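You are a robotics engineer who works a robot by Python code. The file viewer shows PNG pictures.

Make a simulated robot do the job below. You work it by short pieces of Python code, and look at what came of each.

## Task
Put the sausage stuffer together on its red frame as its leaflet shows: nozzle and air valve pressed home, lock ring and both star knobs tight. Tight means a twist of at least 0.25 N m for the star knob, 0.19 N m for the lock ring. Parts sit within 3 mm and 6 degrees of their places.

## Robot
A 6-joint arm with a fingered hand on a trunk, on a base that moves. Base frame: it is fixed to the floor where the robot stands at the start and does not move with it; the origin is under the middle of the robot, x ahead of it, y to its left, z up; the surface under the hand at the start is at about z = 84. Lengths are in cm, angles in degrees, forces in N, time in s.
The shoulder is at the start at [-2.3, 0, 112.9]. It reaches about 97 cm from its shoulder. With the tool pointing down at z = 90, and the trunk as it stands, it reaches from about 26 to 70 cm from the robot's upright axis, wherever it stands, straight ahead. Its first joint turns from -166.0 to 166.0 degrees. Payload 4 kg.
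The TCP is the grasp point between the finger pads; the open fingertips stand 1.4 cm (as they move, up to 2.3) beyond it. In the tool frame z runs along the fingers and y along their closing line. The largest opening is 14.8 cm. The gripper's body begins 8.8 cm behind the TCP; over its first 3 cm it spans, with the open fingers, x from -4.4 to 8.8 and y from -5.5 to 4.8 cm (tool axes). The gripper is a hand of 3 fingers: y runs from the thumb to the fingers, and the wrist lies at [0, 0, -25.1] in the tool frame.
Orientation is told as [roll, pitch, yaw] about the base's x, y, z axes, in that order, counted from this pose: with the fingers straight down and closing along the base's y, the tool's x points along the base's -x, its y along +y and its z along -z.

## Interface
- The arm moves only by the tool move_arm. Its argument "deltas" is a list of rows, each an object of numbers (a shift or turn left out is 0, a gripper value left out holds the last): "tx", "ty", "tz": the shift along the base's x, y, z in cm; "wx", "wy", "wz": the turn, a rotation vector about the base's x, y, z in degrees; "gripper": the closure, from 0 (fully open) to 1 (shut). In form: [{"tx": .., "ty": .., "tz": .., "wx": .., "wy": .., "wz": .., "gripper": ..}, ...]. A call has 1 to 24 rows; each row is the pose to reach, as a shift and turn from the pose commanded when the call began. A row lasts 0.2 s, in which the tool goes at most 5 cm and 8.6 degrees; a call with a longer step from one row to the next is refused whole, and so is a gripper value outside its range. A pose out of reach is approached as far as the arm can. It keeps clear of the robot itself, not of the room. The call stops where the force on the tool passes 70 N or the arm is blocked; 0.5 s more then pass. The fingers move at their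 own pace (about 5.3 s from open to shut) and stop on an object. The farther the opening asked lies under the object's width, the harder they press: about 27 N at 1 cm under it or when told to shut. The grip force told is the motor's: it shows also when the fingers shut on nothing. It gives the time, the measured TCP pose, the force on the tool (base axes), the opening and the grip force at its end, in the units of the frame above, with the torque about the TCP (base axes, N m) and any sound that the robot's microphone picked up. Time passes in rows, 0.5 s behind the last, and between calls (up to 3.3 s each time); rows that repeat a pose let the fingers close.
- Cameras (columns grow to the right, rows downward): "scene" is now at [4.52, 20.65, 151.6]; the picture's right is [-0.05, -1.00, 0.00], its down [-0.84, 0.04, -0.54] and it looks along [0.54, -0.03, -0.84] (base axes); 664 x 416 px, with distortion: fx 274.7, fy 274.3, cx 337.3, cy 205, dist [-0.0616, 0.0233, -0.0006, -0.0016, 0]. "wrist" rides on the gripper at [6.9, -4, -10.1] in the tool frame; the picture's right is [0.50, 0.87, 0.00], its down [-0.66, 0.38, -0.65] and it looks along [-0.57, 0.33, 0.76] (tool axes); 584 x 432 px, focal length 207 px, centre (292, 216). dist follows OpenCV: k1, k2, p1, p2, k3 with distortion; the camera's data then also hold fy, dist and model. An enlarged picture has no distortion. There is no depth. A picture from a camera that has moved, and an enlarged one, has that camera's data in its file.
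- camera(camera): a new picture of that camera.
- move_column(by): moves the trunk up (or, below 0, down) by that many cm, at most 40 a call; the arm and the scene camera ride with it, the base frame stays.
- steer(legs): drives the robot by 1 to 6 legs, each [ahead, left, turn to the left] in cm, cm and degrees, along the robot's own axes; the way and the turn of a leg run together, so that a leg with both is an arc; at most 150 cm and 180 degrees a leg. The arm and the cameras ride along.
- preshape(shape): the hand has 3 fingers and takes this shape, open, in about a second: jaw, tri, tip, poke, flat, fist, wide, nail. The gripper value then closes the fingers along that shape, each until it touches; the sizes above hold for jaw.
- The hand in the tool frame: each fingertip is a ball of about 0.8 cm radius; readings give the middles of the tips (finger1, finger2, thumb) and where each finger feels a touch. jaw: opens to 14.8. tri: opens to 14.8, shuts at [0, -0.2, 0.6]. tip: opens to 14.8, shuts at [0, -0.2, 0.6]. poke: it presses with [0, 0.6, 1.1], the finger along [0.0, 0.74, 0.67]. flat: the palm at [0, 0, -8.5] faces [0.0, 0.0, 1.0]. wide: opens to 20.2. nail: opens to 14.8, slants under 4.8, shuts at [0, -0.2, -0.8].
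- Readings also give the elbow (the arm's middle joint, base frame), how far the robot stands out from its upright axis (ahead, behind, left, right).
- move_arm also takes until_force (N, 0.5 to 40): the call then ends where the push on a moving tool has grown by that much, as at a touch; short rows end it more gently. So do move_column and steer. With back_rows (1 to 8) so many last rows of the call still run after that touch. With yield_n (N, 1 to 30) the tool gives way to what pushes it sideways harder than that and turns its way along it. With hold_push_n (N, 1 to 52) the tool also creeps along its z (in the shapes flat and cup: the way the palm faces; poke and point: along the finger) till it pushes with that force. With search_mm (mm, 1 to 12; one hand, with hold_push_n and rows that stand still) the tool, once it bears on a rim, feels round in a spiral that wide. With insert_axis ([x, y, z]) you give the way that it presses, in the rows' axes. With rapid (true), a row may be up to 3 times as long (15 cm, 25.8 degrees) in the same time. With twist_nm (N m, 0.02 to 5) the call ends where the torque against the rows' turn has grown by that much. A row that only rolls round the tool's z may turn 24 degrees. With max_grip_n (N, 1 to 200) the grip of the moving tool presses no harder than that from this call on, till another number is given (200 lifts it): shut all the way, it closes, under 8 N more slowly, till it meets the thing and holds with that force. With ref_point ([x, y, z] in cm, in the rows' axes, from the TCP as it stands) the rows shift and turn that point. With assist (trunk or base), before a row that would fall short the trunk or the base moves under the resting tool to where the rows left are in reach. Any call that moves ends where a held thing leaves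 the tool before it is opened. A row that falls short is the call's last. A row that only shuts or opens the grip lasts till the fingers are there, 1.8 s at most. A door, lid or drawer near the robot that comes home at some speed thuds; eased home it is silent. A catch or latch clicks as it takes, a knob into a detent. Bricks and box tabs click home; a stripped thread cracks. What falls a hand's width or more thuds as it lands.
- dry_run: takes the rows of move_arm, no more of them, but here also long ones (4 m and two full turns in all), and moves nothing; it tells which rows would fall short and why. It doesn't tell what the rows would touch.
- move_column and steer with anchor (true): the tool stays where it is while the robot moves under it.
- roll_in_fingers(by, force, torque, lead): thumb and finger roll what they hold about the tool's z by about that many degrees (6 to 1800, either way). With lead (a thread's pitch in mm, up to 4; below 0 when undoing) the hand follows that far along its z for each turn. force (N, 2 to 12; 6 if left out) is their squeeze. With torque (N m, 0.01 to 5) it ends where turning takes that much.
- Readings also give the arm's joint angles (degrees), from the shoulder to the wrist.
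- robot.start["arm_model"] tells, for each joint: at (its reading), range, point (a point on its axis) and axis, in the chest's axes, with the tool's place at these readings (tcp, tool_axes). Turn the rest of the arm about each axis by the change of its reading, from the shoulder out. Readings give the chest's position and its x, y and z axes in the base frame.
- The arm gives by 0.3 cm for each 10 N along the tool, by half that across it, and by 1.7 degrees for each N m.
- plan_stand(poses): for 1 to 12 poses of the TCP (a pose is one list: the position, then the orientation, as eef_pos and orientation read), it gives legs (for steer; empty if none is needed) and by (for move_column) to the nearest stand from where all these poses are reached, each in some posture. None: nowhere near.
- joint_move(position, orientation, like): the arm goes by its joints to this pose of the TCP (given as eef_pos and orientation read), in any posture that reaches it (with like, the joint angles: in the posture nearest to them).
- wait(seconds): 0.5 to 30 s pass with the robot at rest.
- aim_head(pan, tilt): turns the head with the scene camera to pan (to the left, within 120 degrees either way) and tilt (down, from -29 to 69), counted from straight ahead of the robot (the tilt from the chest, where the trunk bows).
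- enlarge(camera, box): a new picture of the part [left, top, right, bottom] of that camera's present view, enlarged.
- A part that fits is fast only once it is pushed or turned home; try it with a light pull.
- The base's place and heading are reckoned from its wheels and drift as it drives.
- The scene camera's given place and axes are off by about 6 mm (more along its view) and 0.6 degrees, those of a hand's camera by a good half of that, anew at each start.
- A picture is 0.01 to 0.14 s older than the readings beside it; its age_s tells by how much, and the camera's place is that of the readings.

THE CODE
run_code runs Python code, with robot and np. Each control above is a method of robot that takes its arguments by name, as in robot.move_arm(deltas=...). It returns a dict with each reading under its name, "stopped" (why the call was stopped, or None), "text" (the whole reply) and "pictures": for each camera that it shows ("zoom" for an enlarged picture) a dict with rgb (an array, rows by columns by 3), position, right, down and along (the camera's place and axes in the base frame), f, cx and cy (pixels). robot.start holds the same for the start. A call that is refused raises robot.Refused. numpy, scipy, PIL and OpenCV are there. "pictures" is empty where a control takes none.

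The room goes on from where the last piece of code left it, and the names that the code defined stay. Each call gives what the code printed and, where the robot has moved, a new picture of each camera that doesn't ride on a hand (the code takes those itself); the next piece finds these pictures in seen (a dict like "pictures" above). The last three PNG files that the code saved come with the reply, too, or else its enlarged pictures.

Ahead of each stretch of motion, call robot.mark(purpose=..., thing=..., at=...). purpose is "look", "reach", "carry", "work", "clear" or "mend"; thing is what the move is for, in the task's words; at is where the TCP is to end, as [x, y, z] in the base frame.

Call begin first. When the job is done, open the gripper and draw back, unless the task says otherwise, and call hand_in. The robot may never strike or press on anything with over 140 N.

Request:
begin()

```text
The code runs in /workdir/runs/start0.
t: 0.0
eef_pos: [39.53, -14.74, 126.9]
orientation: [0.0, -0.1, -0.1]
contact_force: [-0.6, 0.6, -1.0]
ft_torque: [0.02, -0.02, -0.01]
grip_width: 14.79
finger_force: 0.1
shape: jaw
fingertips: [[7.13, 4.09, 0.6], [-7.19, 4.06, 0.57], [-0.03, -8.14, 0.62]]
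joint angles: [22.1, 2.3, 0.0, 82.7, 2.8, 88.2, -112.0]
elbow: [7.22, -1.83, 149.17]
trunk travel left (down, up): [-27.8, 3.8]
robot x, y, heading: [0.05, -0.09, 0.2]
stands out: [47.8, 27.5, 33.8, 26.0]
chest position: [-5.26, 0.04, 113.32]
chest axes: [[0.9917, 0.0, -0.1284], [0.0, 1.0, 0.0], [0.1284, 0.0, 0.9917]]
head pan, tilt: [-2.8, 57.0]
at 0 s; pictures: scene
```

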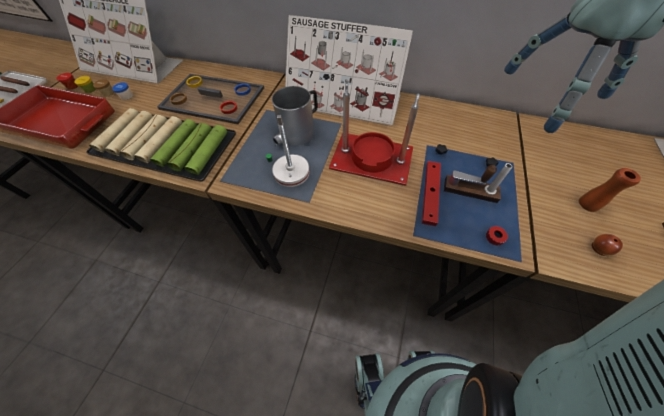

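```python
import json
from PIL import Image
print({k:v for k,v in robot.start.items() if k not in ('pictures','text')})
def save(p,name,scale=1):
    im=Image.fromarray(p['rgb'])
    if scale!=1: im=im.resize((int(im.width*scale),int(im.height*scale)),Image.LANCZOS)
    im.save(name)
z1=robot.enlarge(camera='scene',box=[275,5,425,130]); save(z1['pictures']['zoom'],'leaf.png')
z2=robot.enlarge(camera='scene',box=[215,75,425,215]); save(z2['pictures']['zoom'],'l.png')
z3=robot.enlarge(camera='scene',box=[400,130,540,270]); save(z3['pictures']['zoom'],'r.png')
print({k:(v if k!='rgb' else v.shape) for k,v in z1['pictures']['zoom'].items()})
print({k:(v if k!='rgb' else v.shape) for k,v in robot.start['pictures']['scene'].items()})
```

```text
{'stopped': None, 't': 0.0, 'eef_pos': [39.53, -14.74, 126.9], 'orientation': [0.0, -0.1, -0.1], 'contact_force': [-0.6, 0.6, -1.0], 'ft_torque': [0.02, -0.02, -0.01], 'grip_width': 14.79, 'finger_force': 0.1, 'shape': 'jaw', 'fingertips': [[7.13, 4.09, 0.6], [-7.19, 4.06, 0.57], [-0.03, -8.14, 0.62]], 'joint angles': [22.1, 2.3, 0.0, 82.7, 2.8, 88.2, -112.0], 'elbow': [7.22, -1.83, 149.17], 'trunk travel left (down, up)': [-27.8, 3.8], 'robot x, y, heading': [0.05, -0.09, 0.2], 'stands out': [47.8, 27.5, 33.8, 26.0], 'chest position': [-5.26, 0.04, 113.32], 'chest axes': [[0.9917, 0.0, -0.1284], [0.0, 1.0, 0.0], [0.1284, 0.0, 0.9917]], 'head pan, tilt': [-2.8, 57.0], 'arm_model': {'at': [22.09, 2.3, 0.0, 82.65, 2.79, 88.16, -112.02], 'range': [[-164.0, 164.0], [-84.0, 118.0], [0.0, 0.0], [2.0, 147.0], [-164.0, 164.0], [-115.0, 115.0], [-172.0, 172.0]], 'point': [[3.0, 0.0, -16.75], [3.0, 0.0, 0.0], [3.42, -0.17, 11.22], [7.91, -1.99, 37.26], [17.81, -6.01, 42.02], [39.5, -14.82, 44.08], [40.41, -14.82, 37.14]], 'axis': [[0.0, 0.0, -1.0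], [0.3761, 0.9266, 0.0], [0.0, 0.0, 0.0], [0.3761, 0.9266, 0.0], [0.923, -0.3746, 0.088], [0.3717, 0.9271, 0.0484], [0.1294, 0.0, -0.9916]], 'slides': [False, False, False, False, False, False, False], 'tcp': [42.74, -14.82, 19.23], 'tool_axes': [[-0.9916, -0.0002, -0.1294], [-0.0002, 1.0, -0.0001], [0.1294, 0.0, -0.9916]]}}
{'position': array([  4.52,  20.65, 151.6 ]), 'right': array([-0.0482, -0.9988,  0.    ]), 'down': array([-0.8378,  0.0405, -0.5445]), 'along': array([ 0.5438, -0.0263, -0.8388]), 'f': 868.9, 'cx': 289.0, 'cy': 653.4, 'age_s': 0.027, 'rgb': (415, 664, 3)}
{'position': array([  4.52,  20.65, 151.6 ]), 'right': array([-0.0482, -0.9988,  0.    ]), 'down': array([-0.8378,  0.0405, -0.5445]), 'along': array([ 0.5438, -0.0263, -0.8388]), 'f': 274.7, 'cx': 337.3, 'cy': 205.0, 'fy': 274.3, 'dist': array([-0.0616,  0.0233, -0.0006, -0.0016,  0.    ]), 'model': 'radial', 'age_s': 0.027, 'rgb': (416, 664, 3)}
at 0 s; pictures: leaf.png, l.png, r.png
```

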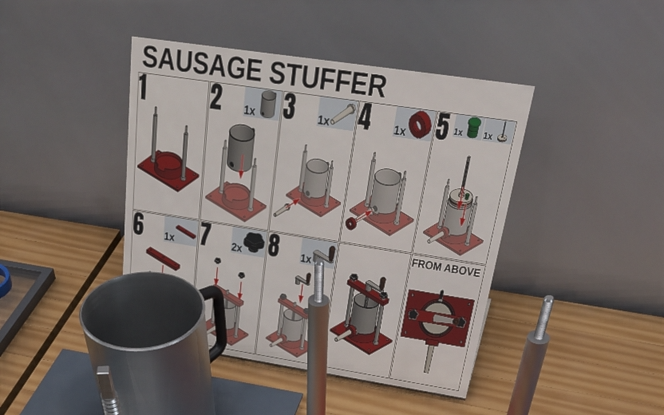

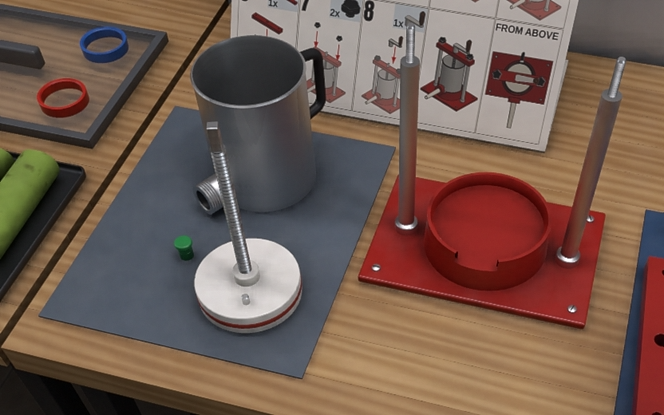

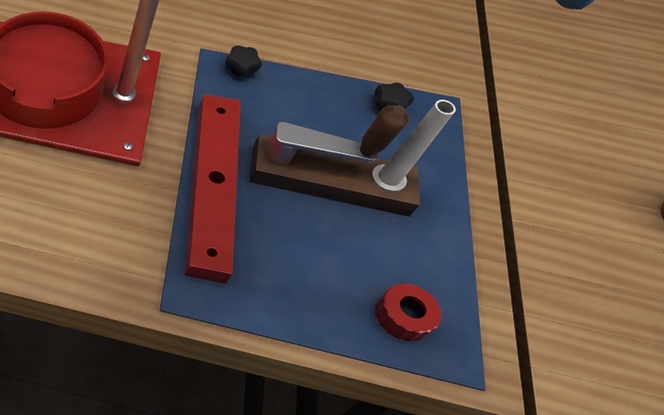

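```python
def zoom(box,name,cam='scene',scale=1):
    z=robot.enlarge(camera=cam,box=box)['pictures']['zoom']; save(z,name,scale); return z
a=zoom([283,25,355,70],'a.png',scale=1.6)
b=zoom([340,30,412,85],'b.png',scale=1.6)
c=zoom([320,65,405,120],'c.png',scale=1.6)
```

```text
at 0 s; pictures: a.png, b.png, c.png
```

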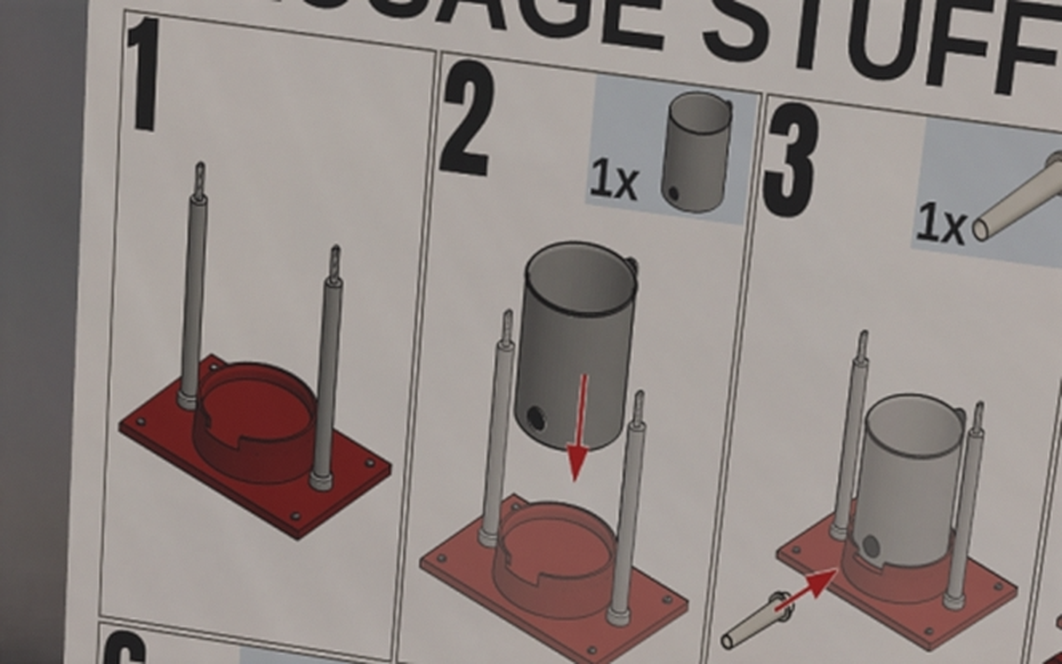

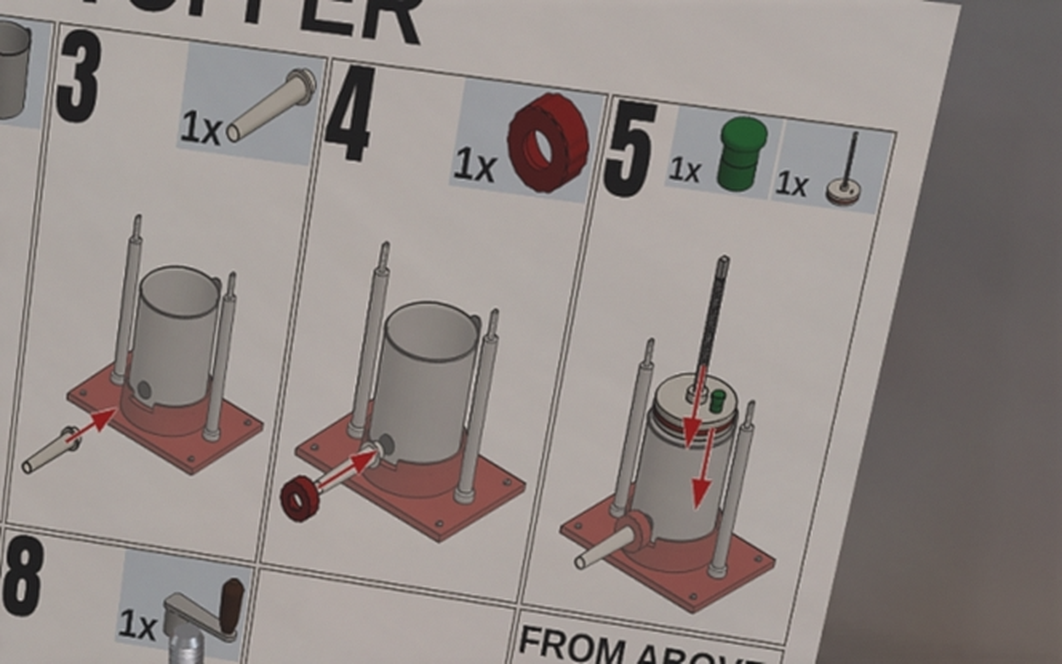

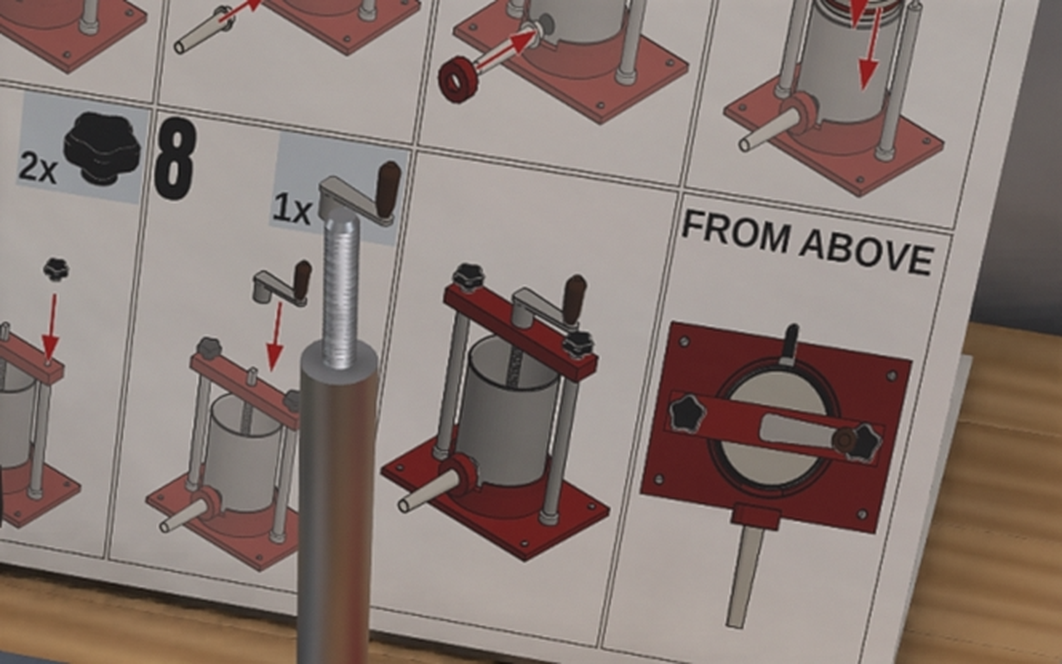

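```python
a=zoom([250,80,330,190],'a.png',scale=1.8)
b=zoom([320,80,430,190],'b.png',scale=1.8)
w=robot.camera(camera='wrist')['pictures']['wrist']; save(w,'w.png',1.6)
for z in (a,b,w): print({k:(v if k!='rgb' else v.shape) for k,v in z.items()})
```

```text
{'position': array([  4.52,  20.65, 151.6 ]), 'right': array([-0.0482, -0.9988,  0.    ]), 'down': array([-0.8378,  0.0405, -0.5445]), 'along': array([ 0.5438, -0.0263, -0.8388]), 'f': 1016.3, 'cx': 509.2, 'cy': 470.4, 'age_s': 0.027, 'rgb': (415, 664, 3)}
{'position': array([  4.52,  20.65, 151.6 ]), 'right': array([-0.0482, -0.9988,  0.    ]), 'down': array([-0.8378,  0.0405, -0.5445]), 'along': array([ 0.5438, -0.0263, -0.8388]), 'f': 1013.2, 'cx': 189.5, 'cy': 470.2, 'age_s': 0.027, 'rgb': (415, 664, 3)}
{'position': array([ 32.73, -18.98, 136.9 ]), 'right': array([-4.990e-01,  8.666e-01,  7.000e-04]), 'down': array([0.6554, 0.3769, 0.6545]), 'along': array([ 0.5669,  0.327 , -0.756 ]), 'f': 206.6, 'cx': 292.0, 'cy': 216.0, 'age_s': 0.041, 'rgb': (432, 584, 3)}
at 0 s; pictures: a.png, b.png, w.png
```

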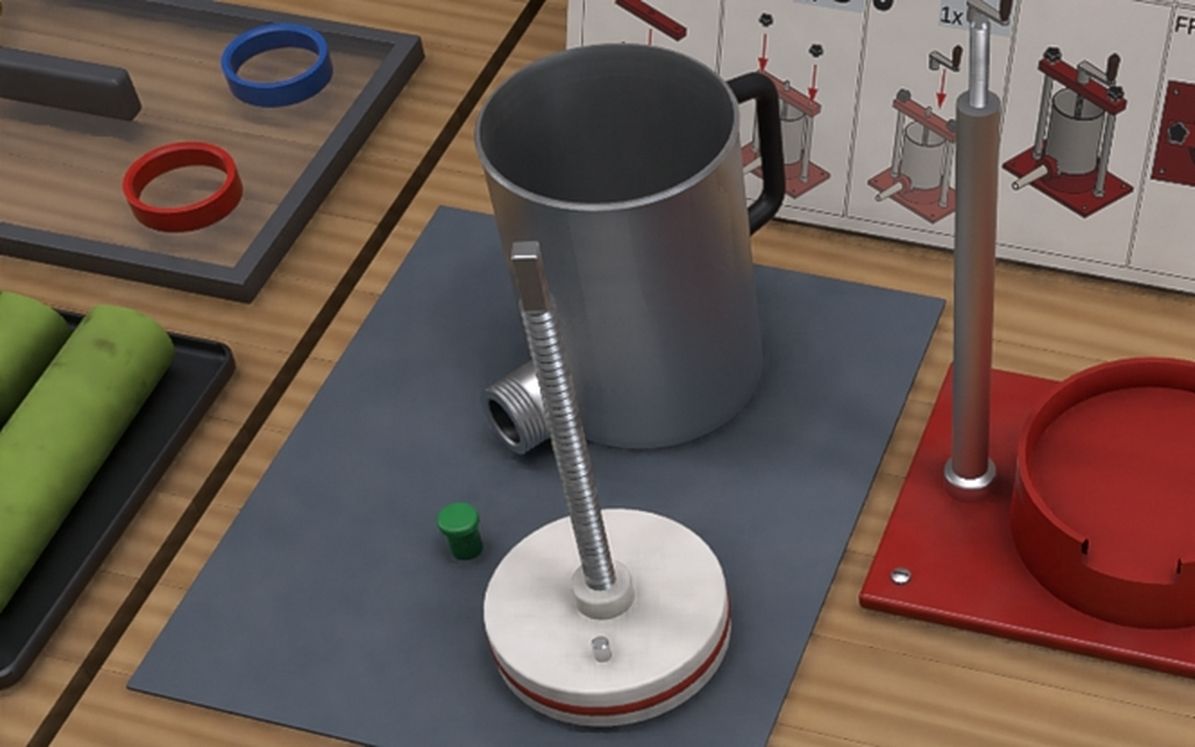

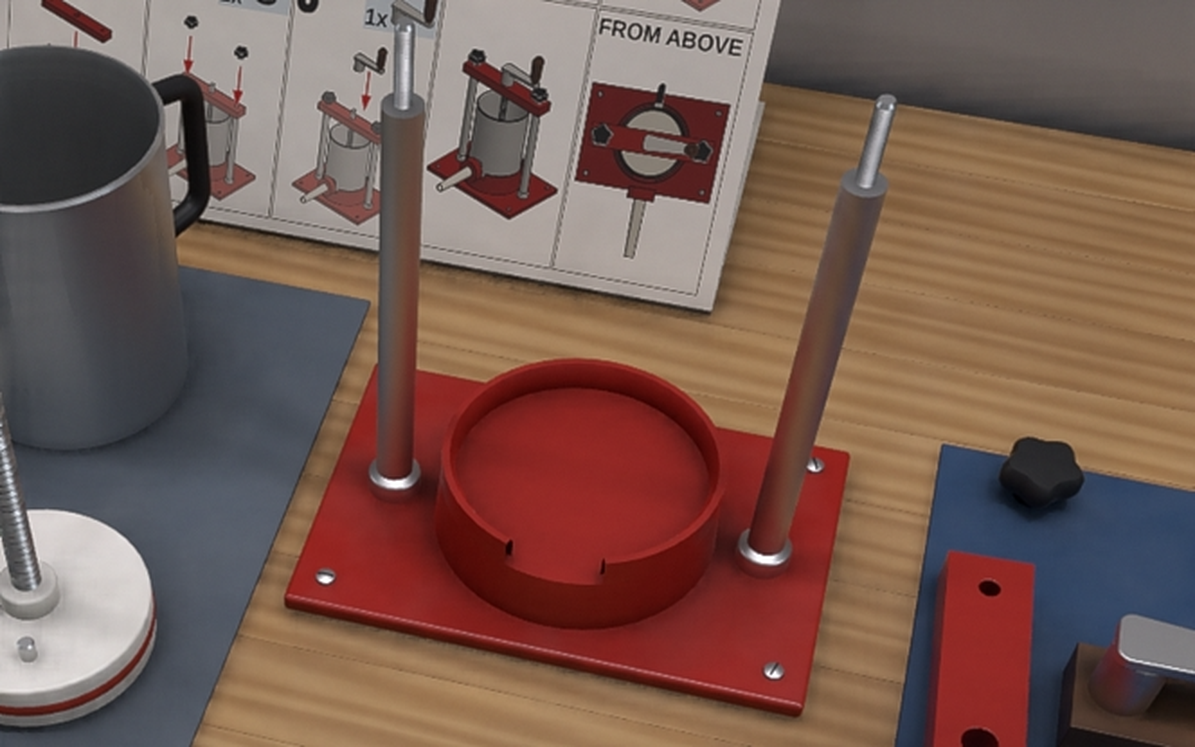

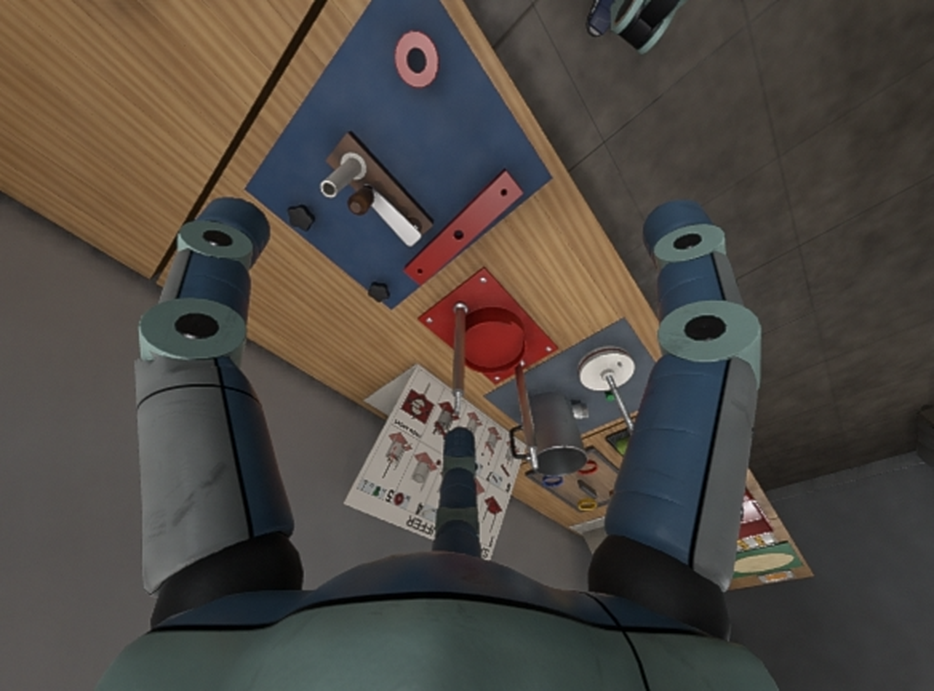

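```python
import cv2, pickle
from scipy.spatial.transform import Rotation as Rot
from scipy.optimize import least_squares
np.set_printoptions(precision=3,suppress=True,linewidth=160)
def ray(p,u,v):
    x=(u-p['cx'])/p['f']; y=(v-p['cy'])/p.get('fy',p['f'])
    if 'dist' in p:
        K=np.array([[p['f'],0,p['cx']],[0,p['fy'],p['cy']],[0,0,1]])
        x,y=cv2.undistortPoints(np.array([[[u,v]]],float),K,np.array(p['dist']))[0,0]
    d=np.array(p['along'])+x*np.array(p['right'])+y*np.array(p['down'])
    return np.array(p['position'],float),d/np.linalg.norm(d)
def onz(p,u,v,z):
    o,d=ray(p,u,v); return o+d*(z-o[2])/d[2]
def proj(p,P):
    P=np.atleast_2d(np.array(P,float))-p['position']
    z=P@p['along']
    return np.stack([p['cx']+p['f']*(P@p['right'])/z,p['cy']+p['f']*(P@p['down'])/z],-1)
def tri(*obs):
    A=np.zeros((3,3));b=np.zeros(3);rs=[ray(*o) for o in obs]
    for o,d in rs:
        M=np.eye(3)-np.outer(d,d);A+=M;b+=M@o
    P=np.linalg.solve(A,b)
    return P,[round(float(np.linalg.norm(np.cross(P-o,d))),2) for o,d in rs]
Z={}
def zz(key,box,cam='scene',scale=2):
    Z[key]=zoom(box,key+'.png',cam,scale); return Z[key]
zz('s_plate',[325,125,420,190])
zz('w_plate',[255,160,355,245],'wrist')
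zz('w_cyl',[275,190,410,305],'wrist')
for k in Z: print(k,Z[k]['rgb'].shape,Z[k]['f'])
```

```text
s_plate (415, 664, 3) 1727.7
w_plate (432, 584, 3) 1050.2
w_cyl (432, 584, 3) 776.2
at 0 s; pictures: s_plate.png, w_plate.png, w_cyl.png
```

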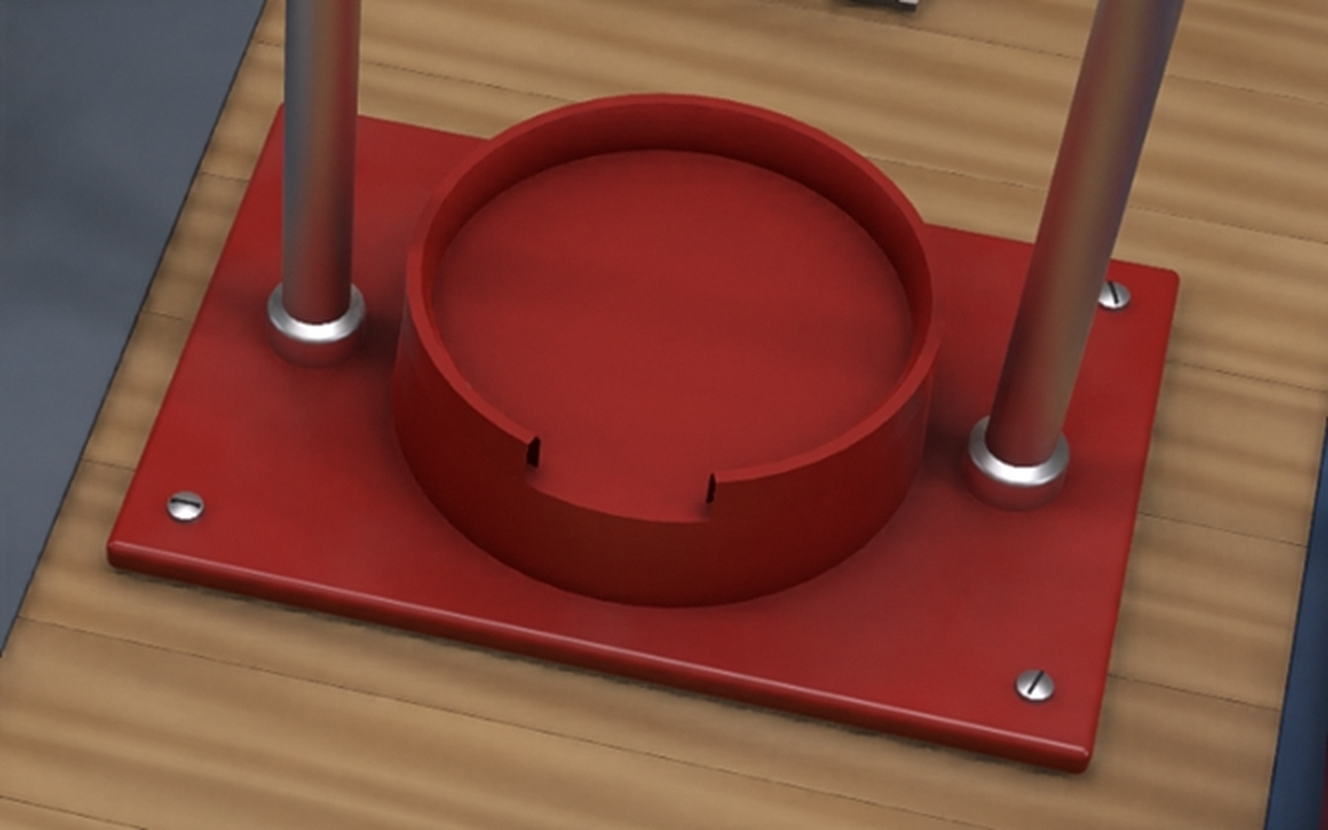

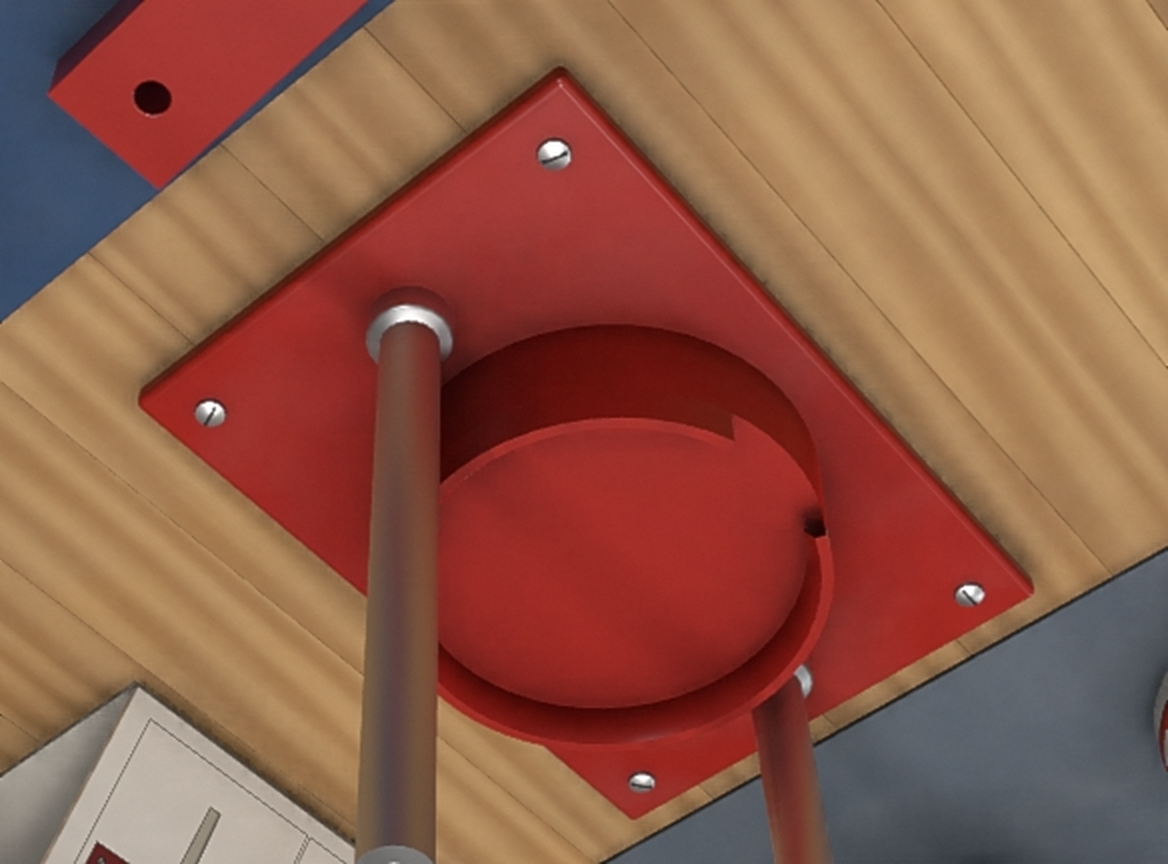

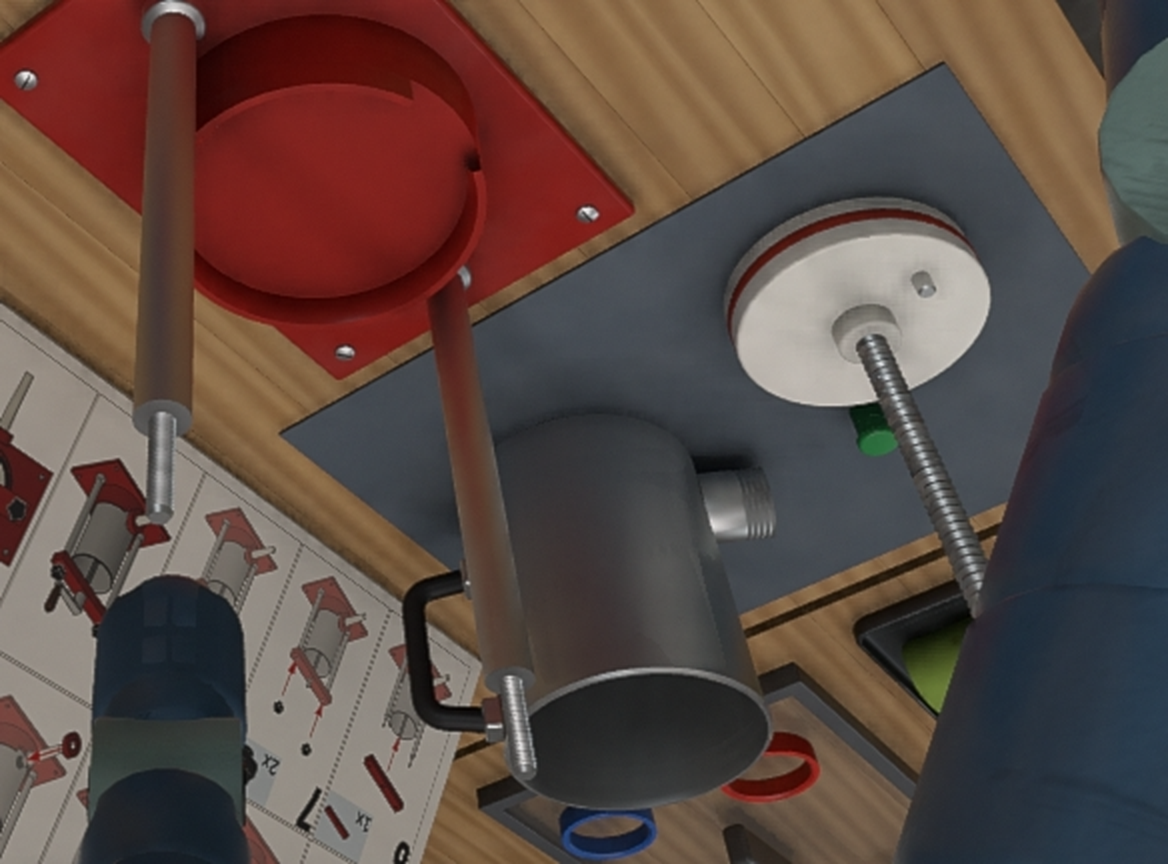

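```python
zz('s_right',[410,135,530,265])
zz('w_right',[145,0,350,200],'wrist')
zz('s_left',[218,80,425,210])
```

```text
at 0 s; pictures: s_right.png, w_right.png, s_left.png
```

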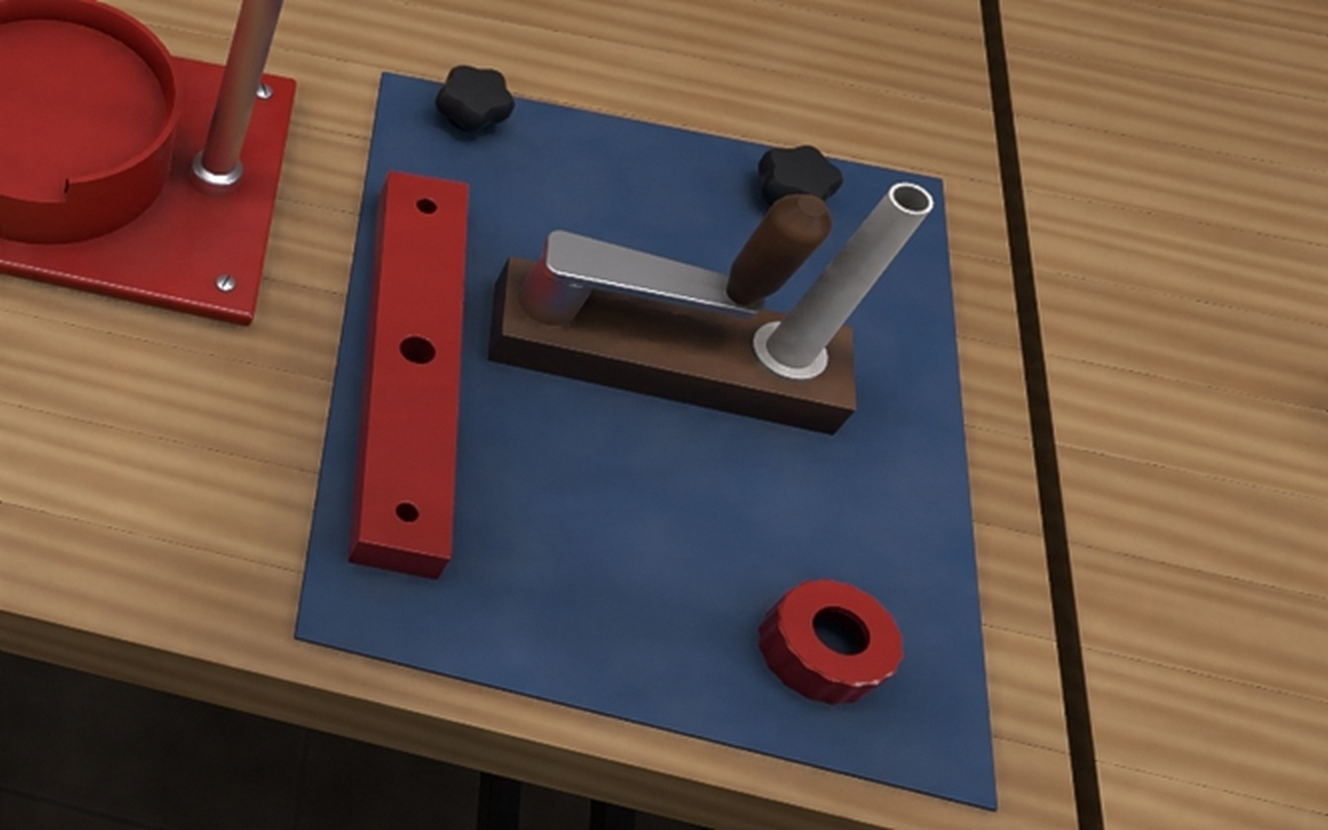

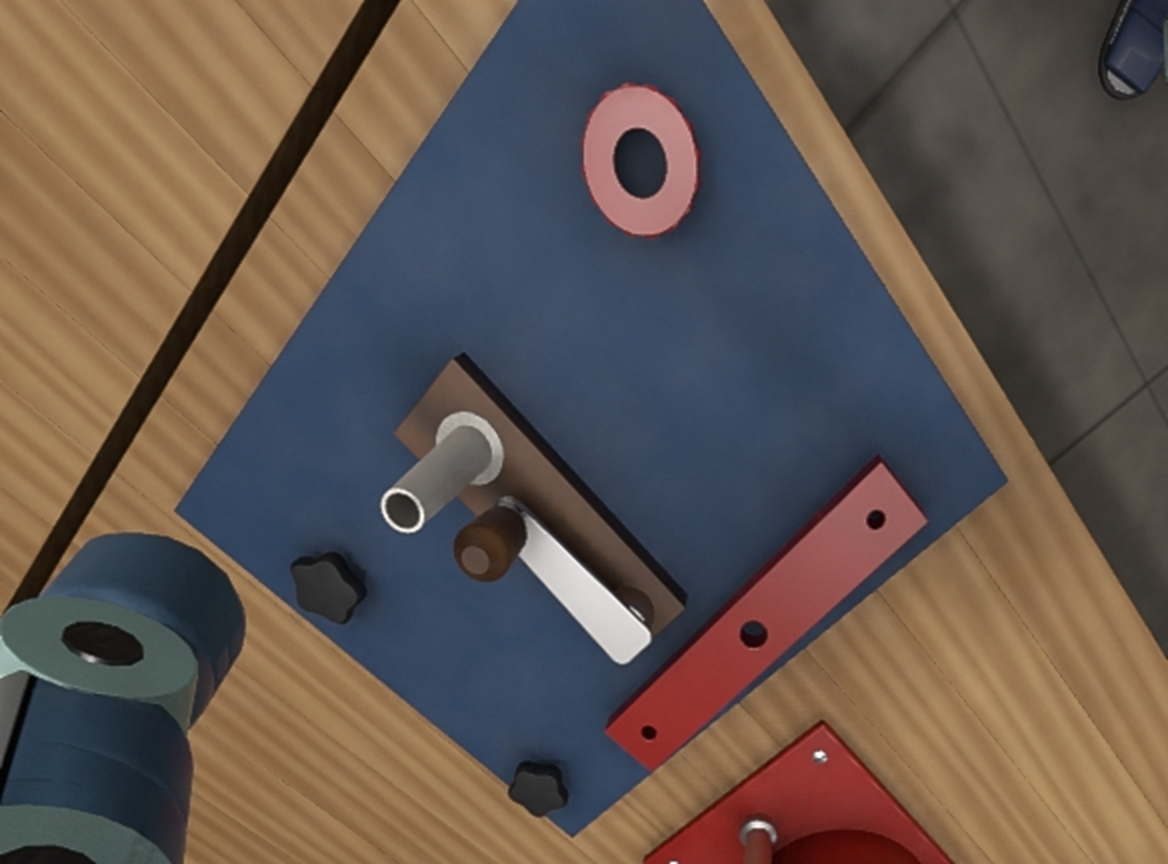

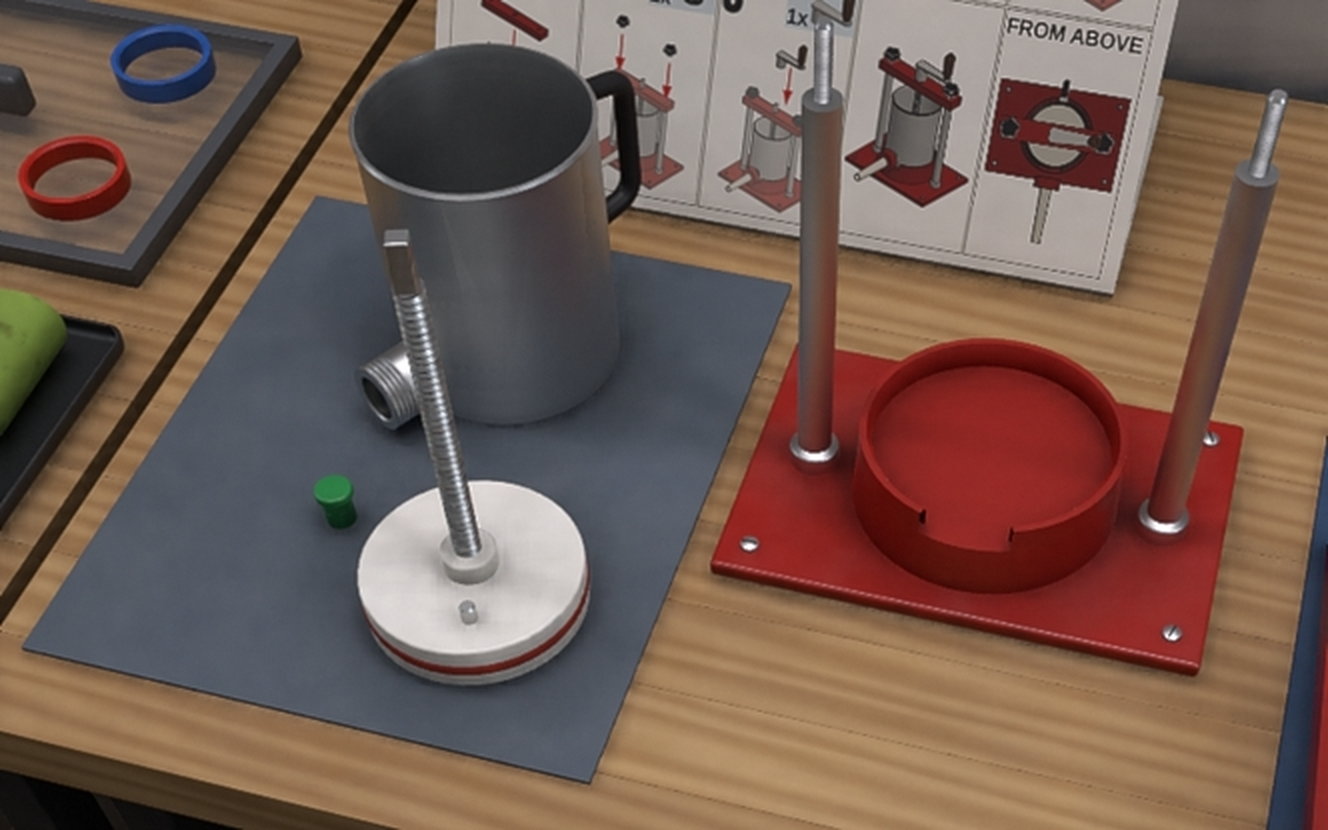

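```python
obs0={
'screwFR':[('s_plate',1035,685),('w_plate',554,155)],
'screwFL':[('s_plate',185,505),('w_plate',970,595)],
'screwBR':[('s_plate',1113,295),('w_plate',210,413)],
'notchR':[('s_plate',715,484),('w_plate',733,440)],
'notchL':[('s_plate',527,445),('w_plate',828,536)],
'studL':[('s_left',823,21),('w_cyl',524,771)],
'studR':[('s_left',1277,96),('w_cyl',159,516)],
'shoulderL':[('s_left',822,100),('w_cyl',508,680)],
'shoulderR':[('s_left',1257,174),('w_cyl',162,416)],
'matL_FR':[('s_left',590,781),('w_cyl',944,63)],
'matL_BR':[('s_left',791,284),('w_cyl',280,433)],
'stem':[('s_left',467,607),('w_cyl',927,289)],
'valve':[('s_left',333,488),('w_cyl',878,440)],
'matR_FL':[('s_right',296,637),('w_right',1007,481)],
'matR_BL':[('s_right',383,72),('w_right',574,836)],
'matR_BR':[('s_right',942,179),('w_right',175,511)],
'barN':[('s_right',407,512),('w_right',876,519)],
'barM':[('s_right',417.5,350),('w_right',754,633.5)],
'barF':[('s_right',427,206),('w_right',649,733)],
'ring':[('s_right',840,630),('w_right',640,163)],
'noztip':[('s_right',910.5,199),('w_right',402,510)],
'nozfl':[('s_right',791,349),('w_right',469,449)],
'crankh':[('s_right',810,207),('w_right',475,560)],
'knob1':[('s_right',475,94),('w_right',537,790)],
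'knob2':[('s_right',801,172),('w_right',326,588)],
'blkFR':[('s_right',856,409),('w_right',453,359)],
'blkFL':[('s_right',501,335),('w_right',686,607)],
}
P0={}
for k,o in obs0.items():
    P0[k],e=tri(*[(Z[a],u/2,v/2) for a,u,v in o]); print(k,P0[k],e)
```

```text
screwFR [56.631 -1.882 85.168] [0.26, 0.26]
screwFL [63.732 18.649 84.977] [0.33, 0.33]
screwBR [69.438 -6.283 85.271] [0.19, 0.19]
notchR [60.01   6.033 89.153] [0.27, 0.27]
notchL [61.441 10.435 89.248] [0.31, 0.31]
studL [ 69.978  15.061 109.674] [0.16, 0.16]
studR [ 63.826  -2.502 109.813] [0.12, 0.12]
shoulderL [ 69.93   15.02  106.131] [0.25, 0.25]
shoulderR [ 63.729  -2.546 106.24 ] [0.11, 0.11]
matL_FR [50.17  26.837 83.989] [0.4, 0.4]
matL_BR [84.234 15.268 84.029] [0.24, 0.24]
stem [58.055 32.45  87.634] [0.39, 0.39]
valve [67.615 39.997 86.071] [0.39, 0.39]
matR_FL [37.559 -1.708 84.139] [0.36, 0.36]
matR_BL [ 71.067 -13.354  84.608] [0.11, 0.11]
matR_BR [ 61.219 -40.025  85.447] [0.13, 0.13]
barN [42.37  -7.237 86.29 ] [0.28, 0.28]
barM [51.105 -9.835 86.412] [0.22, 0.22]
barF [ 59.904 -12.435  86.511] [0.22, 0.22]
ring [ 35.457 -24.104  86.606] [0.27, 0.27]
noztip [ 49.652 -26.927  97.794] [0.15, 0.15]
nozfl [ 49.652 -26.92   87.285] [0.2, 0.2]
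crankh [ 50.83 -23.92  96.13] [0.16, 0.16]
knob1 [ 67.595 -17.008  86.273] [0.12, 0.12]
knob2 [ 60.575 -31.635  87.054] [0.06, 0.06]
blkFR [ 46.319 -28.804  87.073] [0.24, 0.24]
blkFL [ 51.63  -13.938  86.601] [0.2, 0.2]
at 0 s; pictures: none, as the robot has not moved
```

```python
zz('s_hand',[495,0,664,140])
zz('s_noz',[440,150,525,210])
zz('s_ring',[478,220,518,252])
print(robot.start['text'])
```

```text
t: 0.0
eef_pos: [39.53, -14.74, 126.9]
orientation: [0.0, -0.1, -0.1]
contact_force: [-0.6, 0.6, -1.0]
ft_torque: [0.02, -0.02, -0.01]
grip_width: 14.79
finger_force: 0.1
shape: jaw
fingertips: [[7.13, 4.09, 0.6], [-7.19, 4.06, 0.57], [-0.03, -8.14, 0.62]]
joint angles: [22.1, 2.3, 0.0, 82.7, 2.8, 88.2, -112.0]
elbow: [7.22, -1.83, 149.17]
trunk travel left (down, up): [-27.8, 3.8]
robot x, y, heading: [0.05, -0.09, 0.2]
stands out: [47.8, 27.5, 33.8, 26.0]
chest position: [-5.26, 0.04, 113.32]
chest axes: [[0.9917, 0.0, -0.1284], [0.0, 1.0, 0.0], [0.1284, 0.0, 0.9917]]
head pan, tilt: [-2.8, 57.0]
at 0 s; pictures: s_hand.png, s_noz.png, s_ring.png
```

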